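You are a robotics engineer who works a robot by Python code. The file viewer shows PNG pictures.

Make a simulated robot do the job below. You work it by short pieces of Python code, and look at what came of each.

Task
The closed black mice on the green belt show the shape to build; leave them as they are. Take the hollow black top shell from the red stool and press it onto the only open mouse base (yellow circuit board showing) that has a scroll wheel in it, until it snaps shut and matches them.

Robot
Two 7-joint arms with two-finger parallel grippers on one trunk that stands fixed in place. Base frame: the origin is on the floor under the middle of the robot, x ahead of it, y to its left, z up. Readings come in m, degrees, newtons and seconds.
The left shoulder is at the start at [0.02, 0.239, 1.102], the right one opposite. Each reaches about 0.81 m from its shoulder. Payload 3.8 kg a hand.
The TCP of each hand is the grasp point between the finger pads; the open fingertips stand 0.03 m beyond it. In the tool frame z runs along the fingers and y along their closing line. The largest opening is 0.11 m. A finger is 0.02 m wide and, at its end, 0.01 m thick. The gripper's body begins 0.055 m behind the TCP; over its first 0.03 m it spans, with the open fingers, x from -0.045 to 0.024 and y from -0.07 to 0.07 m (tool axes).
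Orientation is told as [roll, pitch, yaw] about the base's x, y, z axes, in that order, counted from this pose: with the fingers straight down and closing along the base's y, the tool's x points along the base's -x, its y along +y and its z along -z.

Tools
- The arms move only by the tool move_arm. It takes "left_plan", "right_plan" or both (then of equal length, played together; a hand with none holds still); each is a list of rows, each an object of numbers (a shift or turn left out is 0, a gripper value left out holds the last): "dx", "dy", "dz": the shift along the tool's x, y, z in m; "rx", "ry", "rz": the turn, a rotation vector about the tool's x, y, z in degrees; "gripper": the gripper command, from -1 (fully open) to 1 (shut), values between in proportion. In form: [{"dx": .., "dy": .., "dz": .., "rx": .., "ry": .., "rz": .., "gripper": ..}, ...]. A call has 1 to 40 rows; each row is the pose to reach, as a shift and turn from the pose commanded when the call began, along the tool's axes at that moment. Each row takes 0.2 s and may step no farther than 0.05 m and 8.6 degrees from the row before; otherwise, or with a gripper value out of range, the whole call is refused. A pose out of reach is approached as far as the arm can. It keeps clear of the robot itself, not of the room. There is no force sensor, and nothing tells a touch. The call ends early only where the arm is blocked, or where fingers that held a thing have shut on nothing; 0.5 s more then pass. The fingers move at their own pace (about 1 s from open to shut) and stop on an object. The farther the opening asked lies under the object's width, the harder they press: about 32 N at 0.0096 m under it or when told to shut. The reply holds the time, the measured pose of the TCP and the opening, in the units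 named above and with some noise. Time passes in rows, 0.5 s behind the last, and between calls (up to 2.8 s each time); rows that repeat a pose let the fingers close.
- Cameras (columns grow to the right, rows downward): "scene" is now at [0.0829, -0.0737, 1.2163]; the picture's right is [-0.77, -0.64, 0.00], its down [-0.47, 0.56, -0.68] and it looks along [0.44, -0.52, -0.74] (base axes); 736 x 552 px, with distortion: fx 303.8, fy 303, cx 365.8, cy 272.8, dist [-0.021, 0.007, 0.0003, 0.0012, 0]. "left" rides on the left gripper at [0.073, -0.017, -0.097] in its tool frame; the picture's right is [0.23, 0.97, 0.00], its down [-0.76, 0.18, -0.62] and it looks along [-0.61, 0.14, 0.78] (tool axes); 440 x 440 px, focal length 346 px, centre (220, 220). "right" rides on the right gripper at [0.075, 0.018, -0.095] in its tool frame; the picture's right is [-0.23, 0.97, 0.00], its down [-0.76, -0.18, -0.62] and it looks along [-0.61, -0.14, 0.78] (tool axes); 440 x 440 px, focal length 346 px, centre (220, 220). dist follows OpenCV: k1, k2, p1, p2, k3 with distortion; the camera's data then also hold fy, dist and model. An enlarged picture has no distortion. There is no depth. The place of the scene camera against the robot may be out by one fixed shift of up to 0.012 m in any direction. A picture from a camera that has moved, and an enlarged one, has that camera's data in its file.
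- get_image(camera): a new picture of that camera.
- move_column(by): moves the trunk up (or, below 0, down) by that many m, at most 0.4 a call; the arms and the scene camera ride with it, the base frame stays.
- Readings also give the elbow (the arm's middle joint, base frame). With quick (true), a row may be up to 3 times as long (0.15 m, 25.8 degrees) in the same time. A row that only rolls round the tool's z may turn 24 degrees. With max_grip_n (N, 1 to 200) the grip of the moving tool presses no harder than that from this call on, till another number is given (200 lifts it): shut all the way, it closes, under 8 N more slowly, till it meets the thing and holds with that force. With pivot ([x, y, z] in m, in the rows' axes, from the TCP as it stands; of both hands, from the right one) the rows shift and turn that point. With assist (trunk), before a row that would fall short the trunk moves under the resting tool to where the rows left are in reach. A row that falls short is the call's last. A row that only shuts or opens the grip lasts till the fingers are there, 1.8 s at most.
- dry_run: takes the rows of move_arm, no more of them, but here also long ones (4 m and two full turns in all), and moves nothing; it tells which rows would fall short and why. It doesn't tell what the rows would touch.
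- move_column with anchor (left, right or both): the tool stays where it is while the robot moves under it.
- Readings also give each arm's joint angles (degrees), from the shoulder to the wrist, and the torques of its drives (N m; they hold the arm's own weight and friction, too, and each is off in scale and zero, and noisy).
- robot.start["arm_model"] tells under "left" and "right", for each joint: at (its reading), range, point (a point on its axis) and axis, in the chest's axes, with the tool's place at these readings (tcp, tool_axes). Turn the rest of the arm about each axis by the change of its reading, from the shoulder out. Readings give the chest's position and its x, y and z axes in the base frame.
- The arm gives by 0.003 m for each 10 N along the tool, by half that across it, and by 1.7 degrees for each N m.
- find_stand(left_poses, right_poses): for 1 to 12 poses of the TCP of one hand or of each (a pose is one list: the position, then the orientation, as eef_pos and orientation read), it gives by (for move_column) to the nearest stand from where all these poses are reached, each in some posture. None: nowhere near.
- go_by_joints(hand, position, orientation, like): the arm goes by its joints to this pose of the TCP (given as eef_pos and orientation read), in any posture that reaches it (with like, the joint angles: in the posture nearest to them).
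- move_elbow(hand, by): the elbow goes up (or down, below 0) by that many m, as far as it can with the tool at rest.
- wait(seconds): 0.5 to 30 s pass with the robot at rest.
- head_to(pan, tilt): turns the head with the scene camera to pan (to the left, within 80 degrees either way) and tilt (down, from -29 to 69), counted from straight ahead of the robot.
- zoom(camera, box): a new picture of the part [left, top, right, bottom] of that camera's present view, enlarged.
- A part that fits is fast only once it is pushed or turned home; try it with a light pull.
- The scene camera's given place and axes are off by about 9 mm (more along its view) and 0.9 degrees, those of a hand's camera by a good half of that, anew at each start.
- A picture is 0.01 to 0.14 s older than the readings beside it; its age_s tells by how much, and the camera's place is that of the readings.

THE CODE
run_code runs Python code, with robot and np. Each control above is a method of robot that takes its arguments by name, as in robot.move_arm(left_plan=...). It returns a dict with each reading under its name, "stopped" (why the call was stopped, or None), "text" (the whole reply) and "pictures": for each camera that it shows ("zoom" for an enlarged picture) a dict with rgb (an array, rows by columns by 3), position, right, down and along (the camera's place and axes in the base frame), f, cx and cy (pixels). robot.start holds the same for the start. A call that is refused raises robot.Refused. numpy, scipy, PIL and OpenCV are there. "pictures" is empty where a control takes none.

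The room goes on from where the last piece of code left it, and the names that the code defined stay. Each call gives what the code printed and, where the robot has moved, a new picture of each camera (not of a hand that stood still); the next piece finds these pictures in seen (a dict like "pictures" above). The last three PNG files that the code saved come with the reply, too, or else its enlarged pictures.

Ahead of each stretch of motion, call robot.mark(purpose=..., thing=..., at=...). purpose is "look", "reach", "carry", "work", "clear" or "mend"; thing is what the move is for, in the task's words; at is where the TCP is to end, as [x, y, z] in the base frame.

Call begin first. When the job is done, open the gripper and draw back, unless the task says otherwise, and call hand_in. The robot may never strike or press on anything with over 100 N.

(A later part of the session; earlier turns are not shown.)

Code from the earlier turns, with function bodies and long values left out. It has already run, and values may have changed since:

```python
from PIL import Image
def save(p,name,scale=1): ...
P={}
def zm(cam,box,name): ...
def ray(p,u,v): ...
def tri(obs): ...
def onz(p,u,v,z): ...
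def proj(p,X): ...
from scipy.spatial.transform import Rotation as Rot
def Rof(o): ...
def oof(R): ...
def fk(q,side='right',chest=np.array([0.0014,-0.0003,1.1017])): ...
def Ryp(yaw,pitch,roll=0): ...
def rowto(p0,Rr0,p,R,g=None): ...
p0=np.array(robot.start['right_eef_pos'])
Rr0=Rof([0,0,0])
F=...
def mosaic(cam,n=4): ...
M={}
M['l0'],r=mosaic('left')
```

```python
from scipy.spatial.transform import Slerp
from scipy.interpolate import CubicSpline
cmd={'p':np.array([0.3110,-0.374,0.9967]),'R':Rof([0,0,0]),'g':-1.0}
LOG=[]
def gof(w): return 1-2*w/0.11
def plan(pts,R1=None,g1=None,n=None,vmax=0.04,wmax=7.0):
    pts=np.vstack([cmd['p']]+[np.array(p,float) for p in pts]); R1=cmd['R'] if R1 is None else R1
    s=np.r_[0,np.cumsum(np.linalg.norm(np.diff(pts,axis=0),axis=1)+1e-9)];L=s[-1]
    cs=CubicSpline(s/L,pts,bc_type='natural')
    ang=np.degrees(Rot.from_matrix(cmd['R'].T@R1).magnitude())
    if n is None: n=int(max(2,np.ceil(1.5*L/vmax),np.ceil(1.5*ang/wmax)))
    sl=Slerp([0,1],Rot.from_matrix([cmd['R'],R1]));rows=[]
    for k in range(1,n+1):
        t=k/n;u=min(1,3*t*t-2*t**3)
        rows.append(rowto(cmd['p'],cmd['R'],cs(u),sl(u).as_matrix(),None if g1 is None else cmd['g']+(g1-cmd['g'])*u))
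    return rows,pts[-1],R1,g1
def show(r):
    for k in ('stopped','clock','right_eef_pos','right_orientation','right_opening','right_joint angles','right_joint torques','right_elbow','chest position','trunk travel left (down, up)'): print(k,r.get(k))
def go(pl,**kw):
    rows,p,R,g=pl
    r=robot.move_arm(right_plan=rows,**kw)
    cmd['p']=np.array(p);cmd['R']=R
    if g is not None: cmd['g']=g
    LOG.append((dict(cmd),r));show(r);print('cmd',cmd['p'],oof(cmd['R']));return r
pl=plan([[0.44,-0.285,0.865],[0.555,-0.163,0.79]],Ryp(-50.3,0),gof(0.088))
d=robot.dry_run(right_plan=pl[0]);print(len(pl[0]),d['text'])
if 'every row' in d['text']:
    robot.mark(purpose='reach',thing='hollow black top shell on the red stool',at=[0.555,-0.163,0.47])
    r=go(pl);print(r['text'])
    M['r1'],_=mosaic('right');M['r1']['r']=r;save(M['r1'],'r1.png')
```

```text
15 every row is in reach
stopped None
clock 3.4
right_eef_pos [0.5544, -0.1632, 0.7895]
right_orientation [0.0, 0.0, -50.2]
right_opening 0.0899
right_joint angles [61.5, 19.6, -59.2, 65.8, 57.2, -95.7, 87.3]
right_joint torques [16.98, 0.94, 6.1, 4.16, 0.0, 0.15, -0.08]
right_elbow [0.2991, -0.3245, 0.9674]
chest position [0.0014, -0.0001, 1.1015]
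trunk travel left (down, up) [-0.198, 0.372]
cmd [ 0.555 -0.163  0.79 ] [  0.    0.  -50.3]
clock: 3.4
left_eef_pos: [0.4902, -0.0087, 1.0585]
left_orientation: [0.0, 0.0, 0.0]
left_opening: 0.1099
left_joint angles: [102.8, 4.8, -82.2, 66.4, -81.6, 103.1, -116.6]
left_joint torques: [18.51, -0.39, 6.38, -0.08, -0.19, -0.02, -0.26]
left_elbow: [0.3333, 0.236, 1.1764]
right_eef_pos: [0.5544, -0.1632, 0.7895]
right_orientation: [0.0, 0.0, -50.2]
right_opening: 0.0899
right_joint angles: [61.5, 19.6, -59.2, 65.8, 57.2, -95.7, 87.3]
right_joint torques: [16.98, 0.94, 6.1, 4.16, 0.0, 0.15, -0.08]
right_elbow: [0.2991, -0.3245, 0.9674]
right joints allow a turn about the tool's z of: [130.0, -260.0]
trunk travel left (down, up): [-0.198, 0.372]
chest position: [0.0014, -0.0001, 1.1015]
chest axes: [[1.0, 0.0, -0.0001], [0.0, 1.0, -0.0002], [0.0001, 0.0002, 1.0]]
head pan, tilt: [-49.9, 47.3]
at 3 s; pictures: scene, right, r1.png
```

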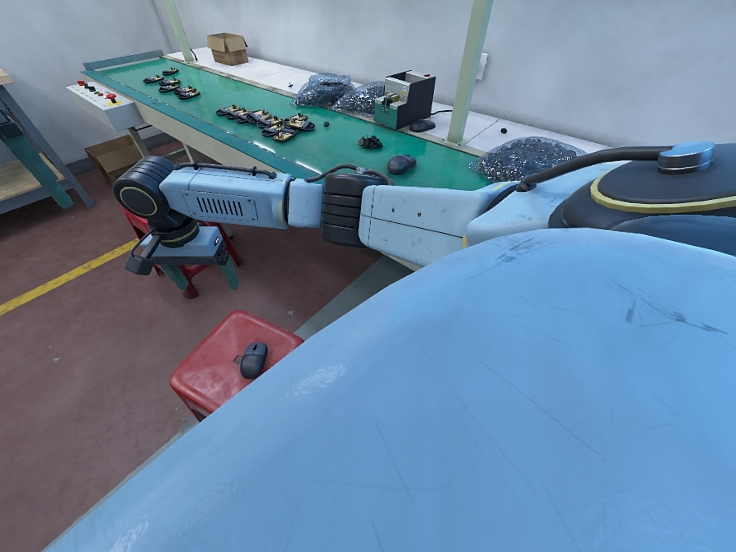

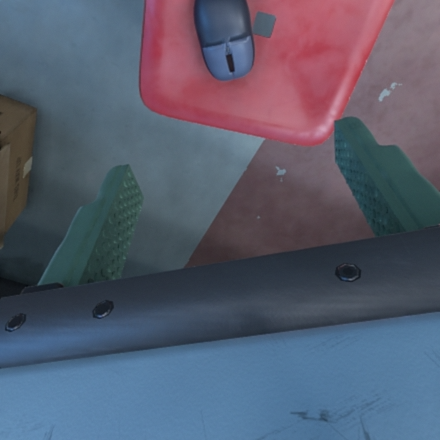

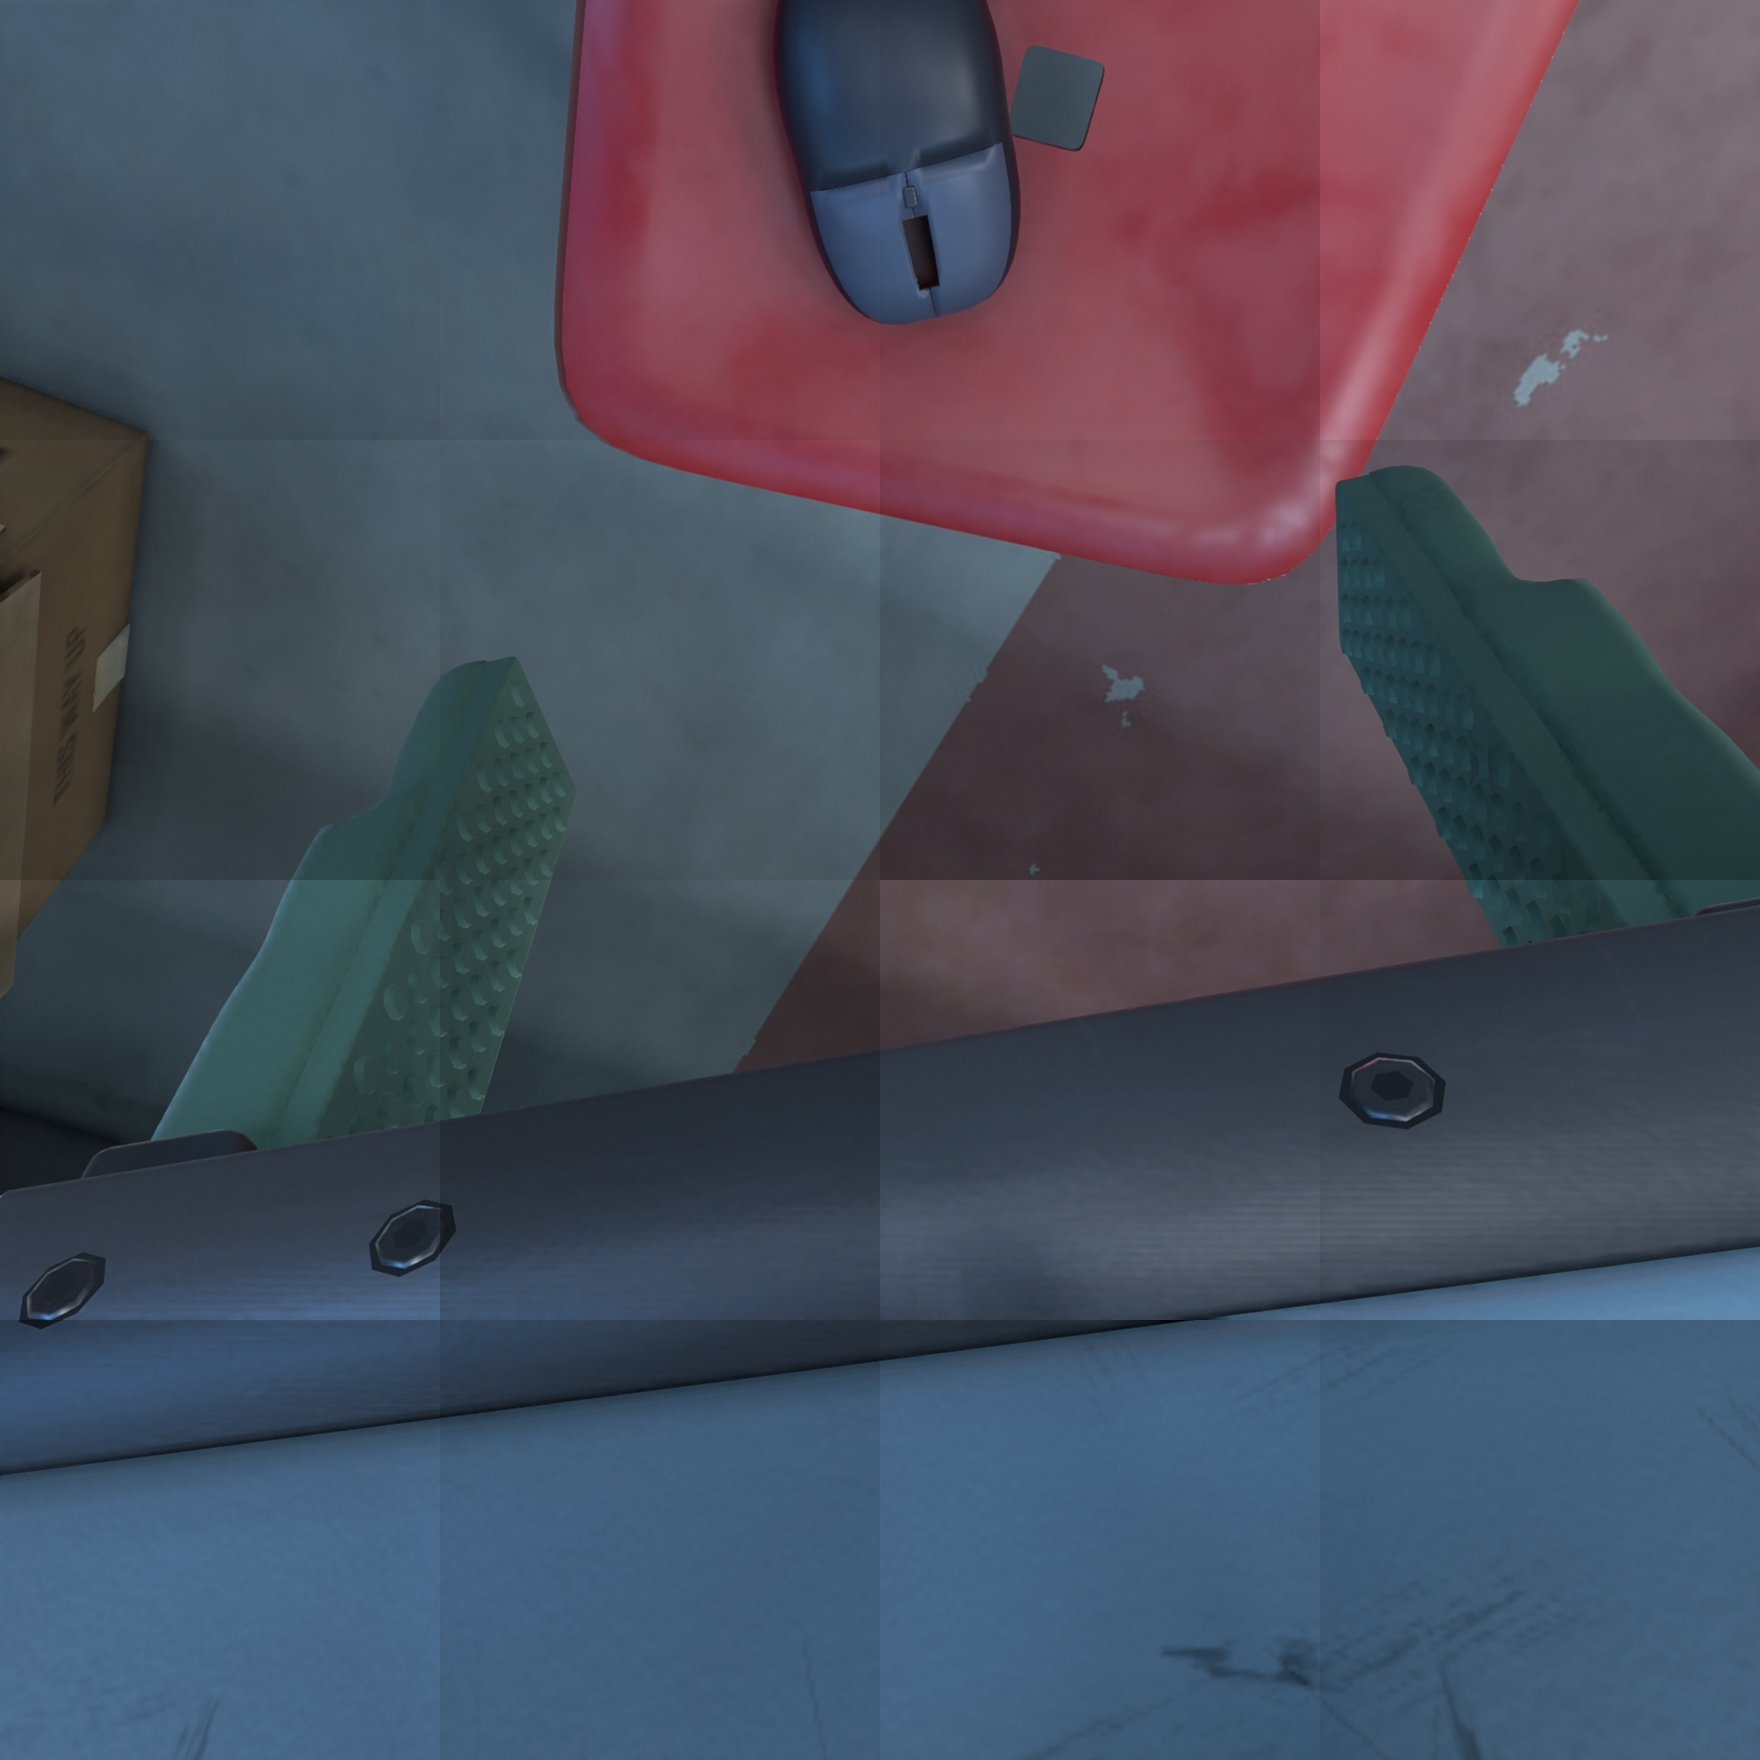

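```python
zm('scene',[350,125,430,185],'sample');
print(tri([(P['z5'],415/2,538/2),(P['z6'],343/2,263/2),(M['r1'],910,196)]))
robot.mark(purpose='reach',thing='hollow black top shell on the red stool',at=[0.555,-0.163,0.47])
r=robot.move_column(by=-0.19);show(r)
cmd['p']=cmd['p']+[0,0,-0.19];LOG.append((dict(cmd),r))
M['r2'],_=mosaic('right');M['r2']['r']=r;save(M['r2'],'r2.png')
```

```text
sample {'position': array([ 0.083 , -0.0734,  1.2161]), 'right': array([-0.7653, -0.6437,  0.0002]), 'down': array([-0.4732,  0.5625, -0.6779]), 'along': array([ 0.4363, -0.5189, -0.7351]), 'f': 2751.0, 'cx': 148.5, 'cy': 1349.1, 'age_s': 0.022, 'rgb': (550, 736, 3)}
(array([ 0.5673, -0.1727,  0.4578]), [0.0007, 0.0022, 0.0022])
stopped None
clock 6.5
right_eef_pos [0.5538, -0.1629, 0.6]
right_orientation [0.1, 0.0, -50.1]
right_opening 0.0899
right_joint angles [62.0, 20.0, -60.5, 65.9, 58.3, -94.9, 87.6]
right_joint torques [16.54, 0.07, 6.1, 3.5, 0.0, 0.16, -0.08]
right_elbow [0.3023, -0.325, 0.7818]
chest position [0.0005, 0.0002, 0.9119]
trunk travel left (down, up) [-0.008, 0.562]
at 6 s; pictures: scene, right, left, sample.png, r2.png
```

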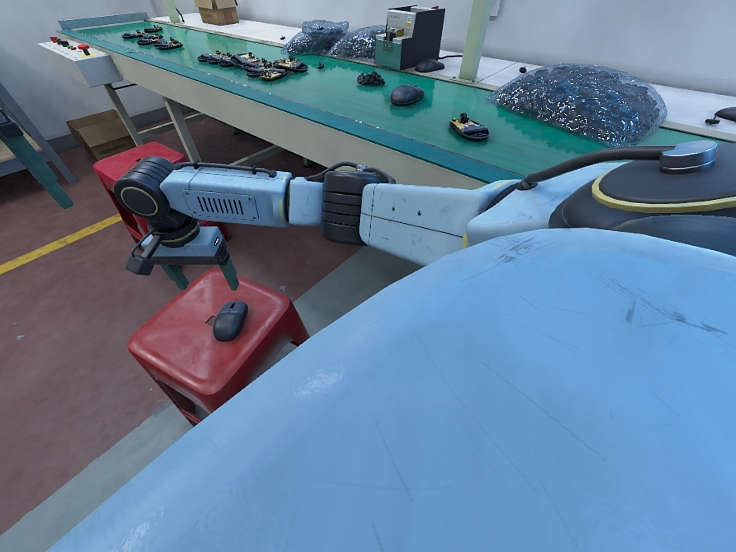

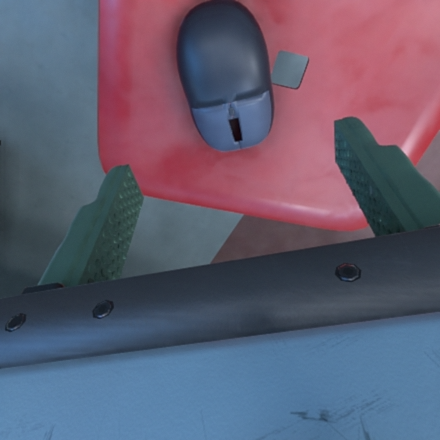

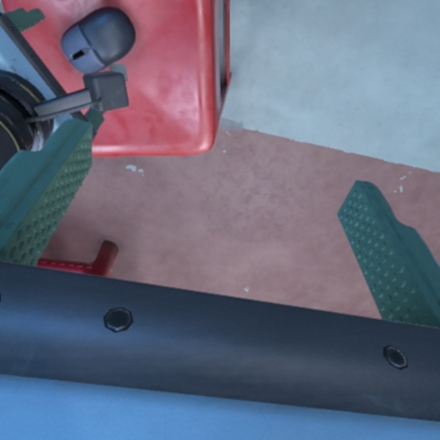

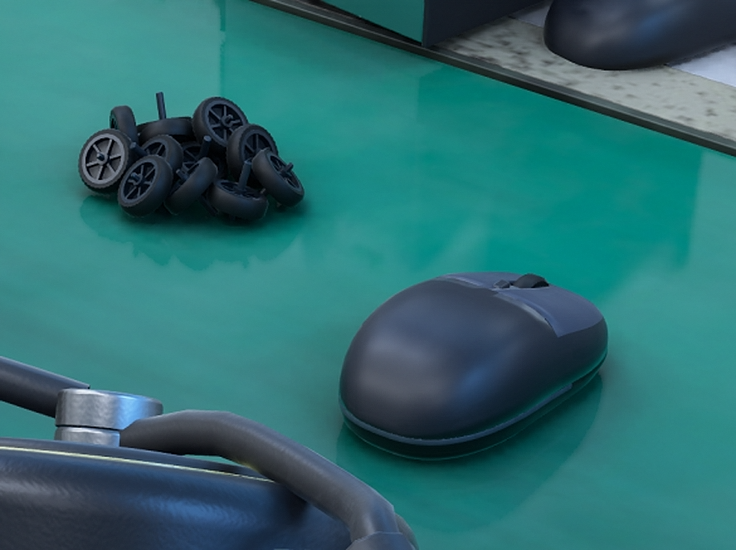

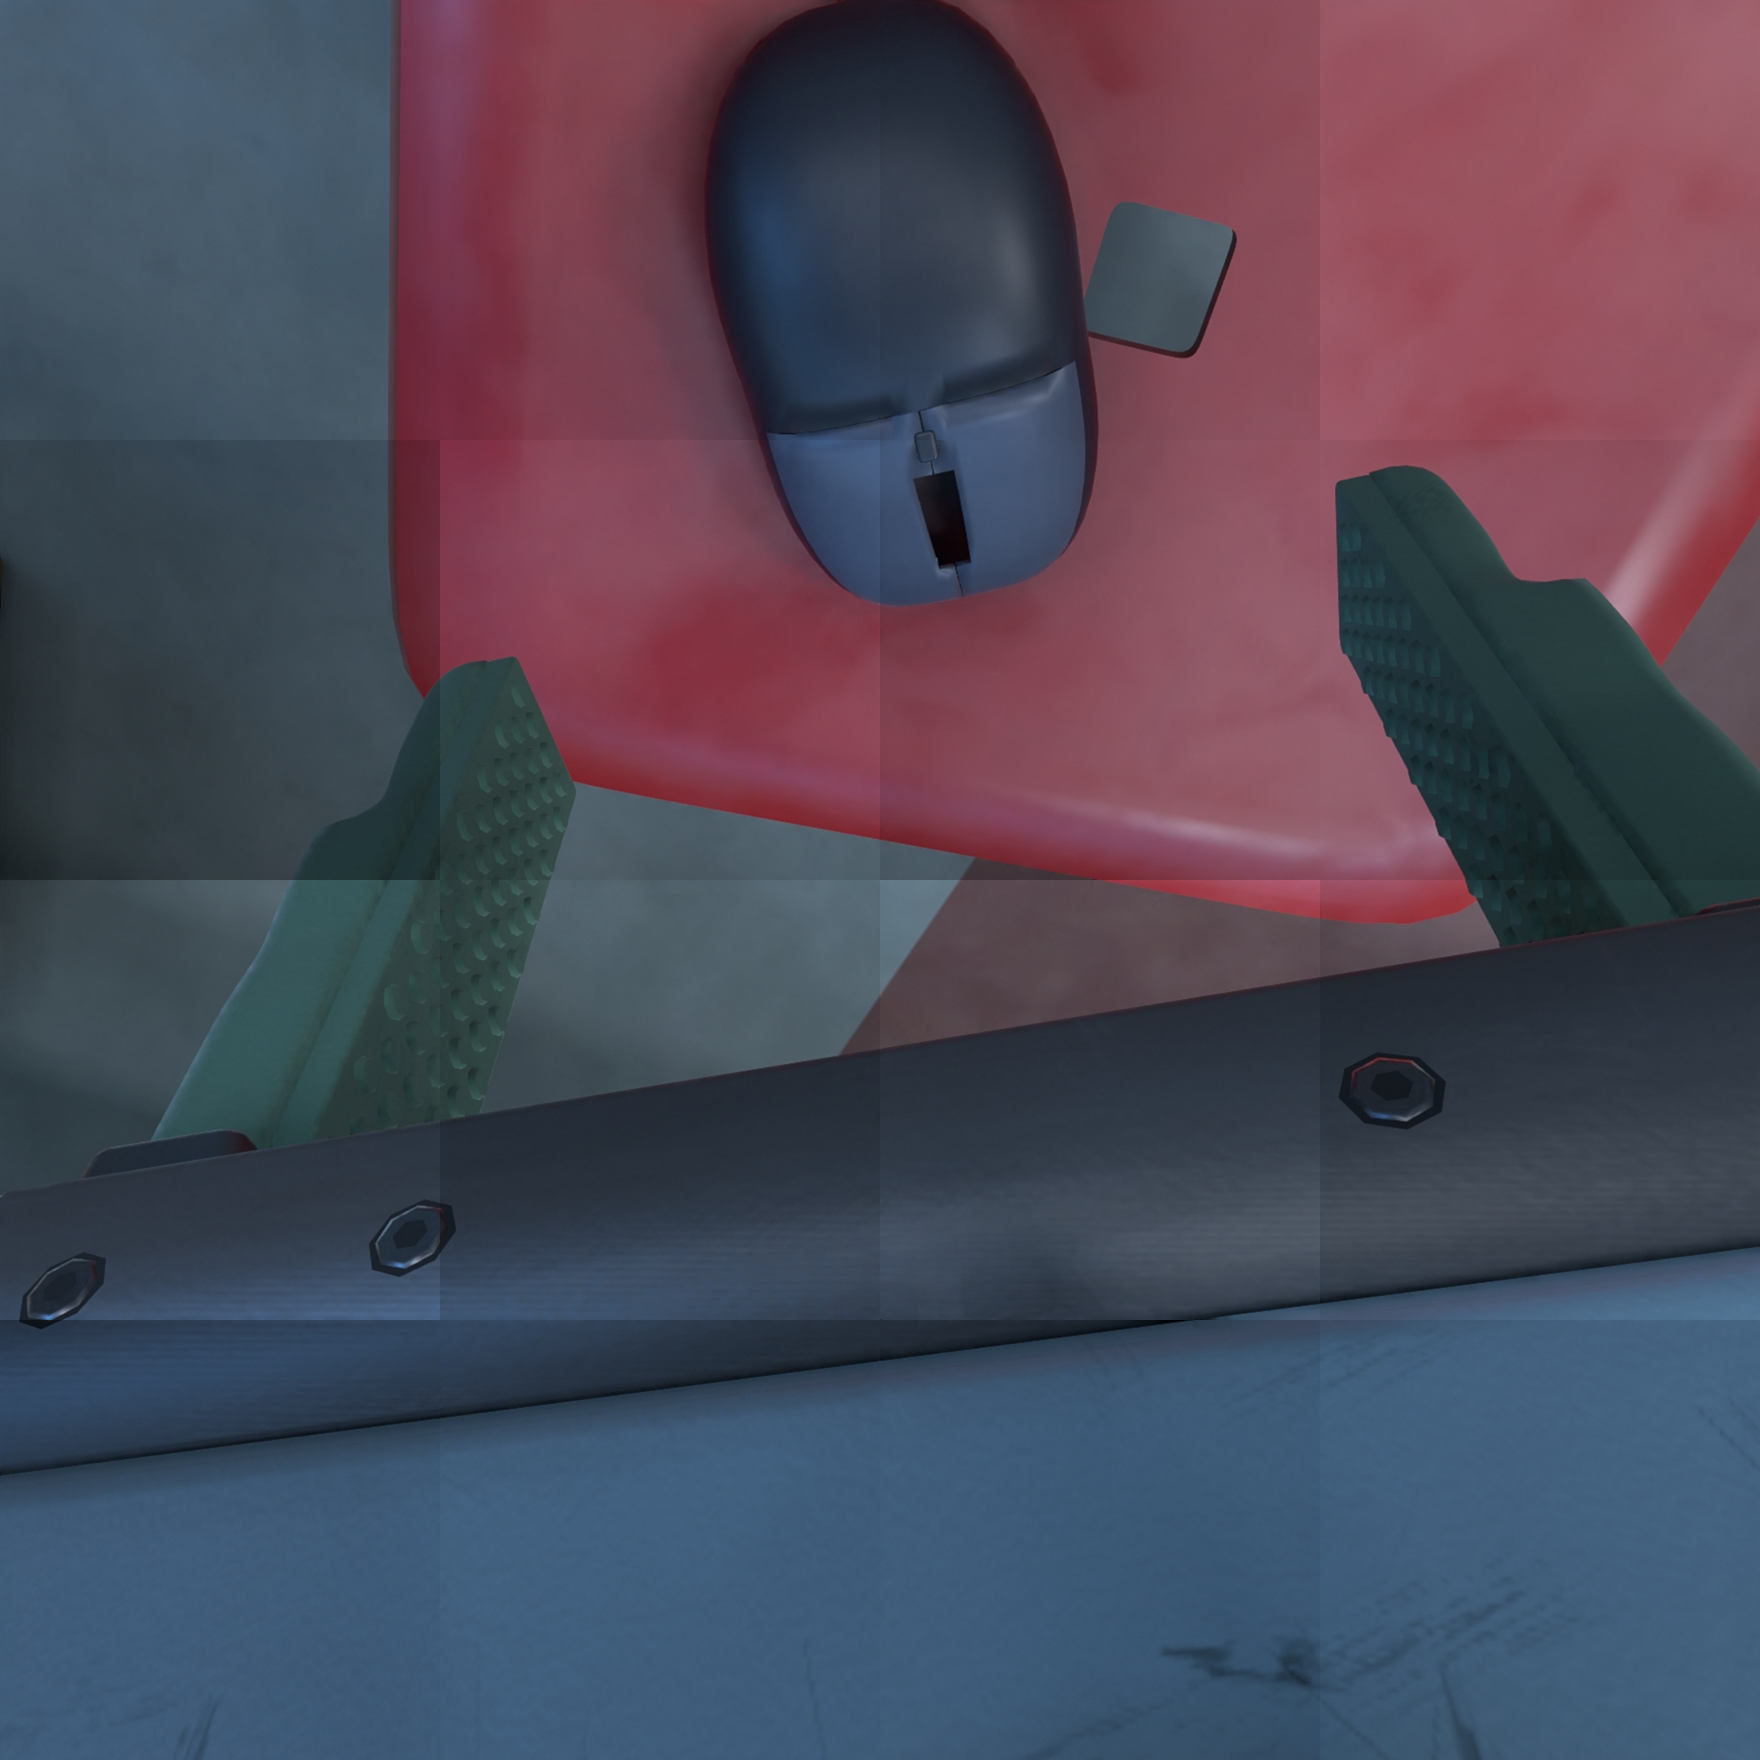

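```python
zm('scene',[432,100,508,157],'b2');
zm('scene',[185,285,280,356],'s2');
zm('left',[50,0,150,100],'l2');
zm('scene',[372,70,442,122],'sample2');
M['l2'],_=mosaic('left')
for nm in ('b2','s2','l2'): save(P[nm],nm+'b.png',2)
```

```text
b2 {'position': array([ 0.083 , -0.0737,  1.027 ]), 'right': array([-0.7653, -0.6436,  0.    ]), 'down': array([-0.4732,  0.5627, -0.6778]), 'along': array([ 0.4363, -0.5188, -0.7352]), 'f': 2869.0, 'cx': -621.9, 'cy': 1651.1, 'age_s': 0.037, 'rgb': (550, 736, 3)}
s2 {'position': array([ 0.083 , -0.0737,  1.027 ]), 'right': array([-0.7653, -0.6436,  0.    ]), 'down': array([-0.4732,  0.5627, -0.6778]), 'along': array([ 0.4363, -0.5188, -0.7352]), 'f': 2313.8, 'cx': 1391.3, 'cy': -91.9, 'age_s': 0.037, 'rgb': (550, 736, 3)}
l2 {'position': array([ 0.4171, -0.0247,  0.9668]), 'right': array([-0.2257,  0.9742, -0.0016]), 'down': array([0.7608, 0.1773, 0.6243]), 'along': array([ 0.6084,  0.1397, -0.7812]), 'f': 1523.3, 'cx': 748.0, 'cy': 968.0, 'age_s': 0.038, 'rgb': (440, 440, 3)}
sample2 {'position': array([ 0.083 , -0.0737,  1.027 ]), 'right': array([-0.7653, -0.6436,  0.    ]), 'down': array([-0.4732,  0.5627, -0.6778]), 'along': array([ 0.4363, -0.5188, -0.7352]), 'f': 3143.3, 'cx': -60.4, 'cy': 2123.0, 'age_s': 0.037, 'rgb': (550, 736, 3)}
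at 6 s; pictures: b2b.png, s2b.png, l2b.png
```

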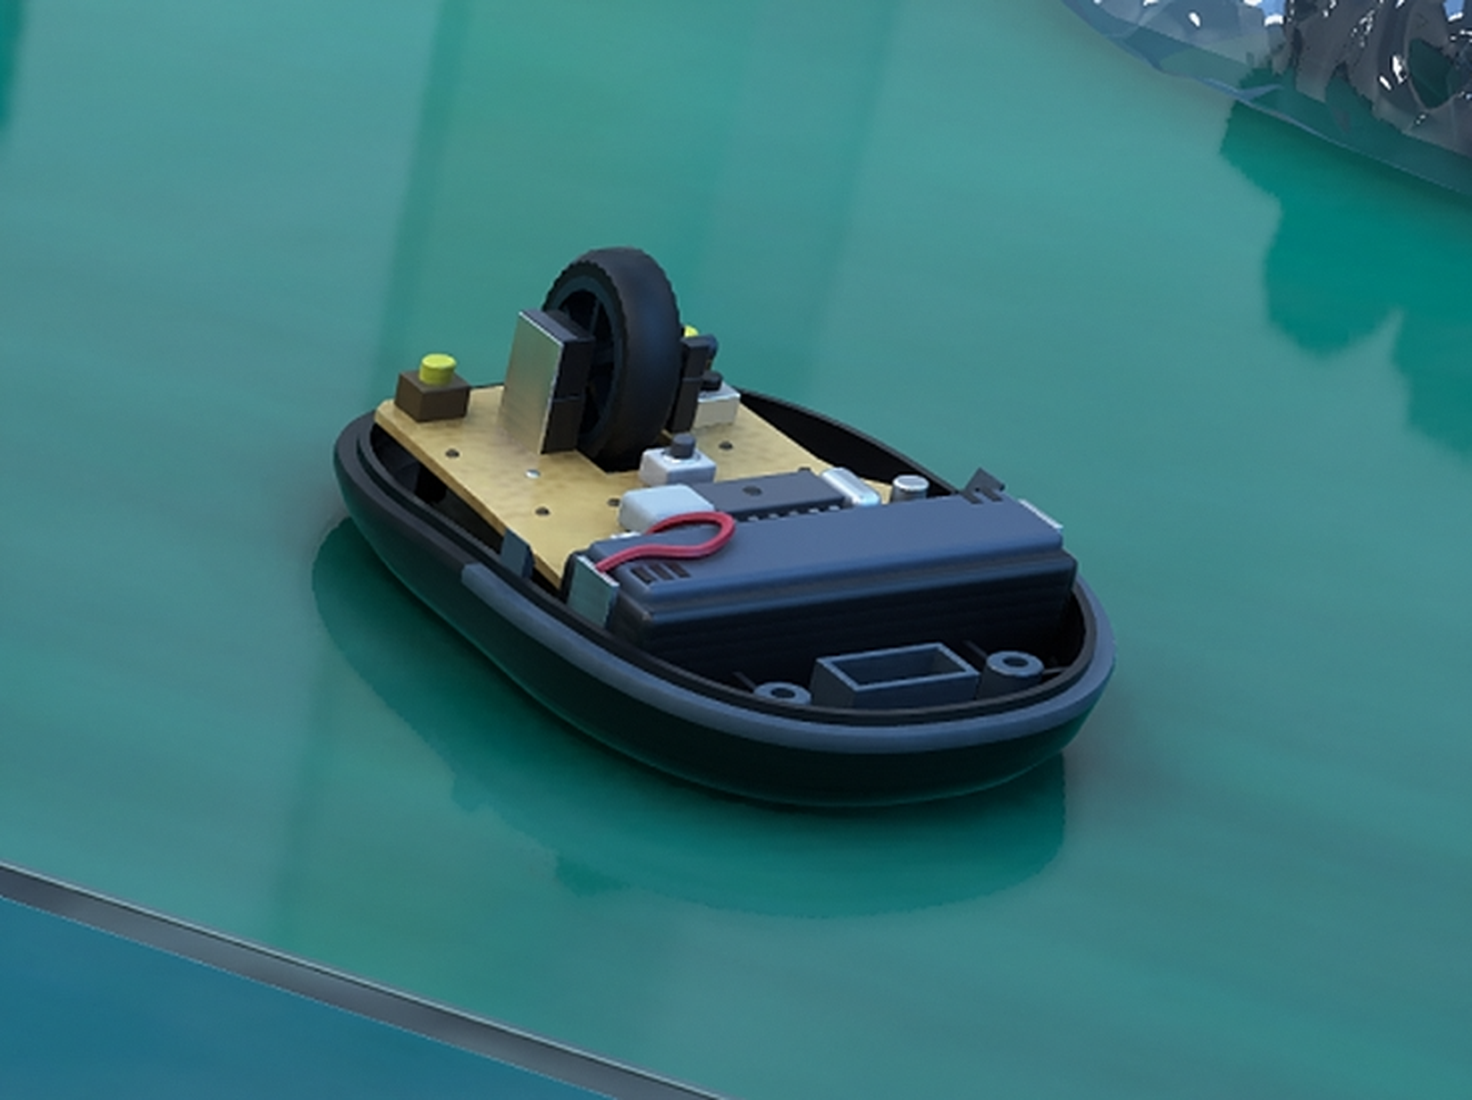

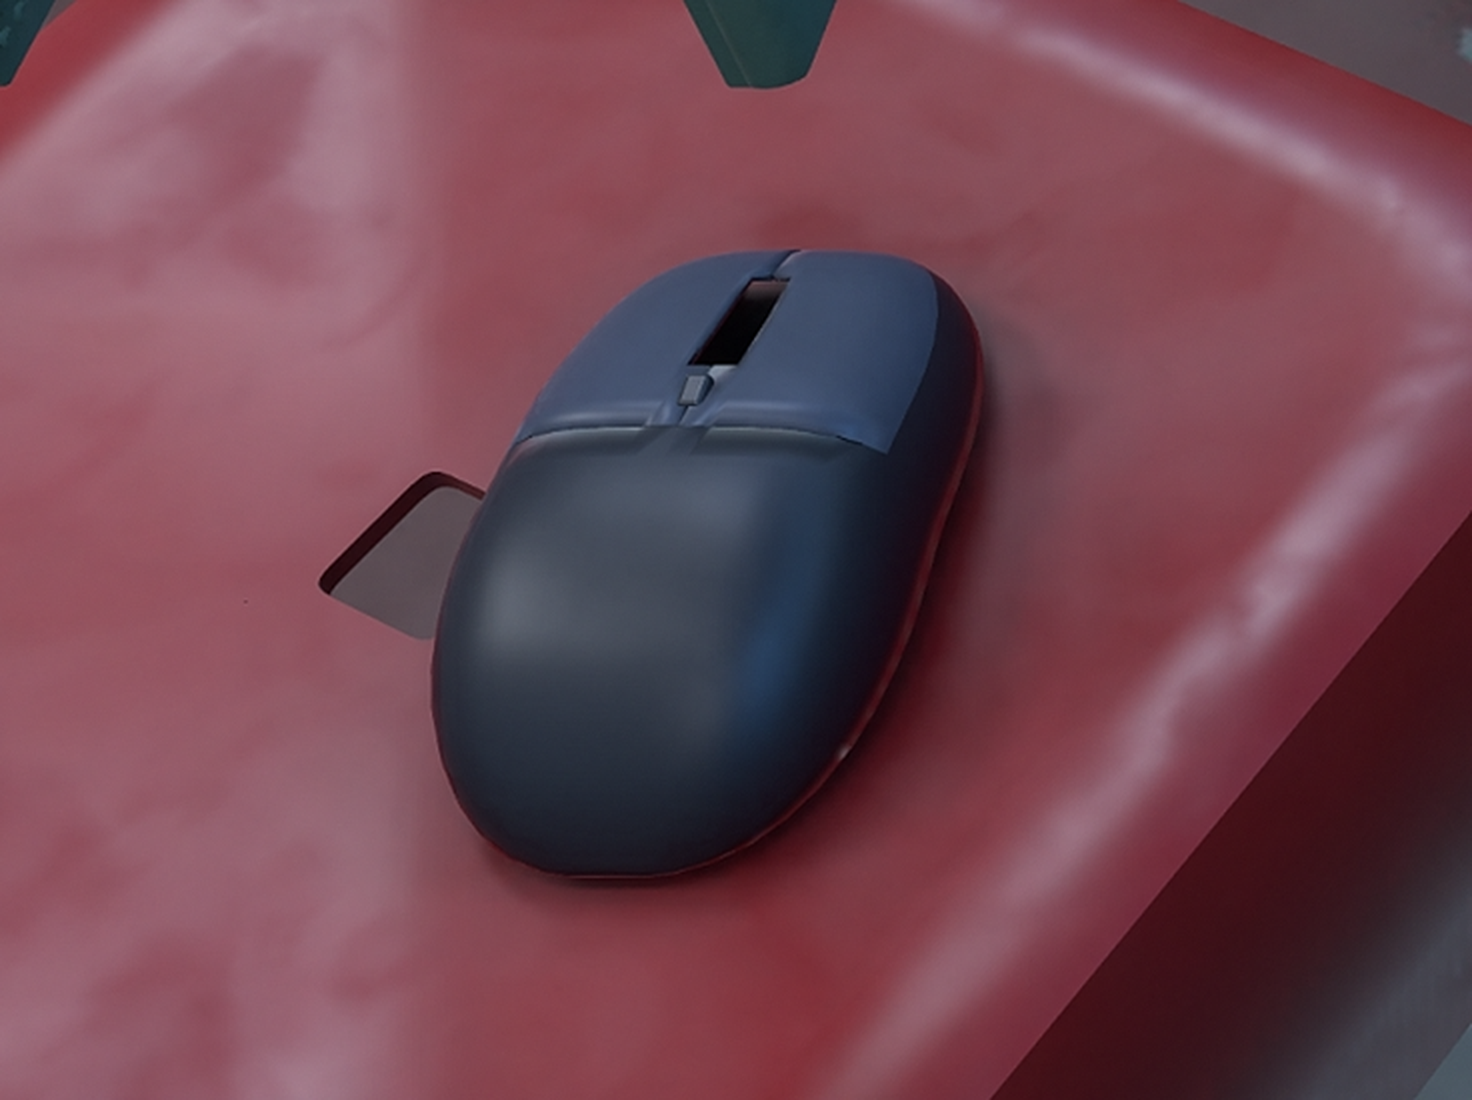

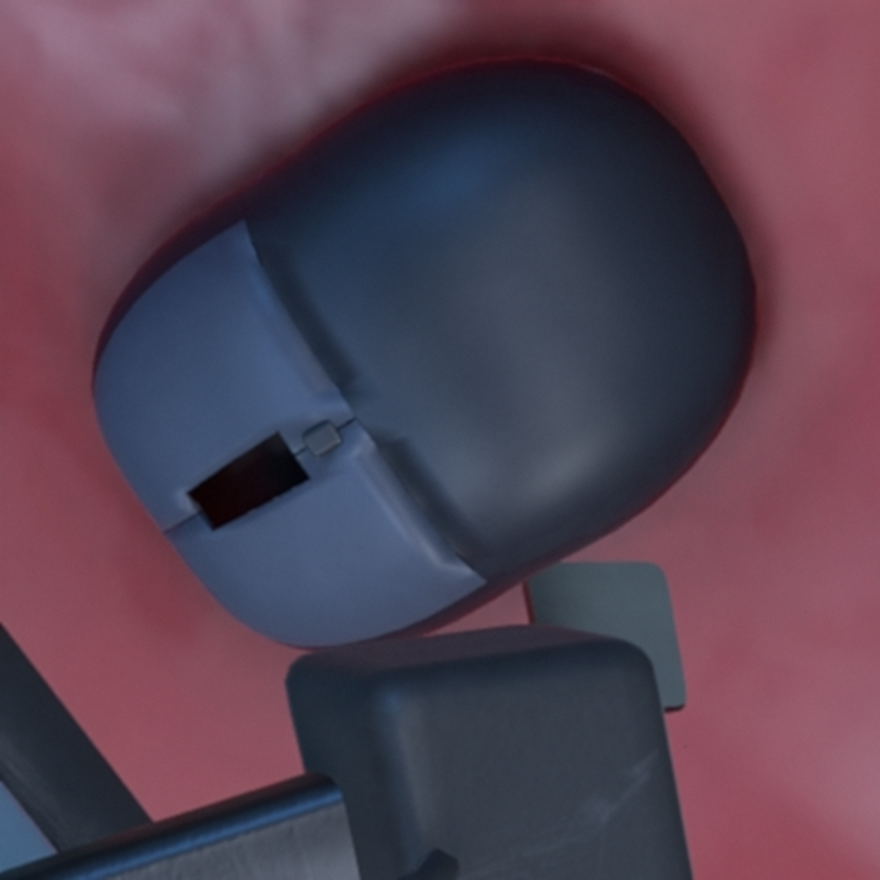

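```python
from PIL import ImageDraw
V={**P,**M}
def crop(p,c,h,sc,marks=(),gam=0.7,step=None):
    x0=int(round(c[0]-h));y0=int(round(c[1]-h))
    im=Image.fromarray((255*(p['rgb']/255.)**gam).astype(np.uint8)).crop((x0,y0,x0+2*h,y0+2*h)).resize((2*h*sc,2*h*sc),Image.BICUBIC)
    d=ImageDraw.Draw(im)
    for (u,v) in marks:
        X=(u-x0)*sc;Y=(v-y0)*sc
        for a,b in ((1,0),(0,1),(-1,0),(0,-1)): d.line([X+3*a,Y+3*b,X+9*a,Y+9*b],fill=(255,0,0))
    return im
def sheet(items,name,h=16,sc=6,cols=8,gam=0.7):
    W=2*h*sc;rows=(len(items)+cols-1)//cols
    S=Image.new('RGB',(cols*(W+8),rows*(W+8)))
    for i,(lab,vn,u,v) in enumerate(items):
        im=crop(V[vn],(u,v),h,sc,[(u,v)],gam);ImageDraw.Draw(im).text((2,2),f'{lab} {vn} {u:.1f},{v:.1f}',fill=(255,255,0))
        S.paste(im,((i%cols)*(W+8),(i//cols)*(W+8)))
    S.save(name)
OBS={}
def add(vn,d,s=1):
    for k,(u,v) in d.items(): OBS[(k,vn)]=(u/s,v/s)
for k,o in F.items():
    for n,u,v in o: OBS[(k,n)]=(u/2,v/2)
add('z6',{'pL':(489,407)},2)
add('r1',dict(sRR=(902,220),sRL=(928,215),sFR=(919,290),sFL=(940,286),dpi=(910,196),pR=(811,192),pL=(1003,142)))
add('r2',dict(sRR=(914,478),sRL=(954,470),sFR=(939,568),sFL=(971,562),dpi=(926,446),pR=(766,434),pL=(1075,361)))
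add('s2',dict(sFL=(752,277),sFR=(790,279),sRL=(689,365),sRR=(738,366),dpi=(692,390),pR=(888,453)),2)
P['l2z']=P['l2'];V={**P,**M}
add('l2z',dict(sFR=(187,493),sFL=(213,530),sRR=(278,432),sRL=(309,479),dpi=(322,439),pR=(245,220),pL=(486,581)),2)
add('r0',dict(f_a=(914,722),f_b=(893,743),f_c=(740,784),tNm=(435,675),tFm=(499,808),tNp=(1435,461),tFp=(1432,625)))
add('r1',dict(f_a=(1124,686),f_b=(1125,719),f_c=(1034,869),tNm=(515,657),tFm=(576,793),tNp=(1336,481),tFp=(1341,648)))
sheet([(k,vn,*uv) for (k,vn),uv in OBS.items()],'sh.png')
save(M['l0']['rgb'][300:1300],'l0.png');save(M['l2']['rgb'][300:1300],'l2.png')
```

```text
at 6 s; pictures: sh.png, l0.png, l2.png
```

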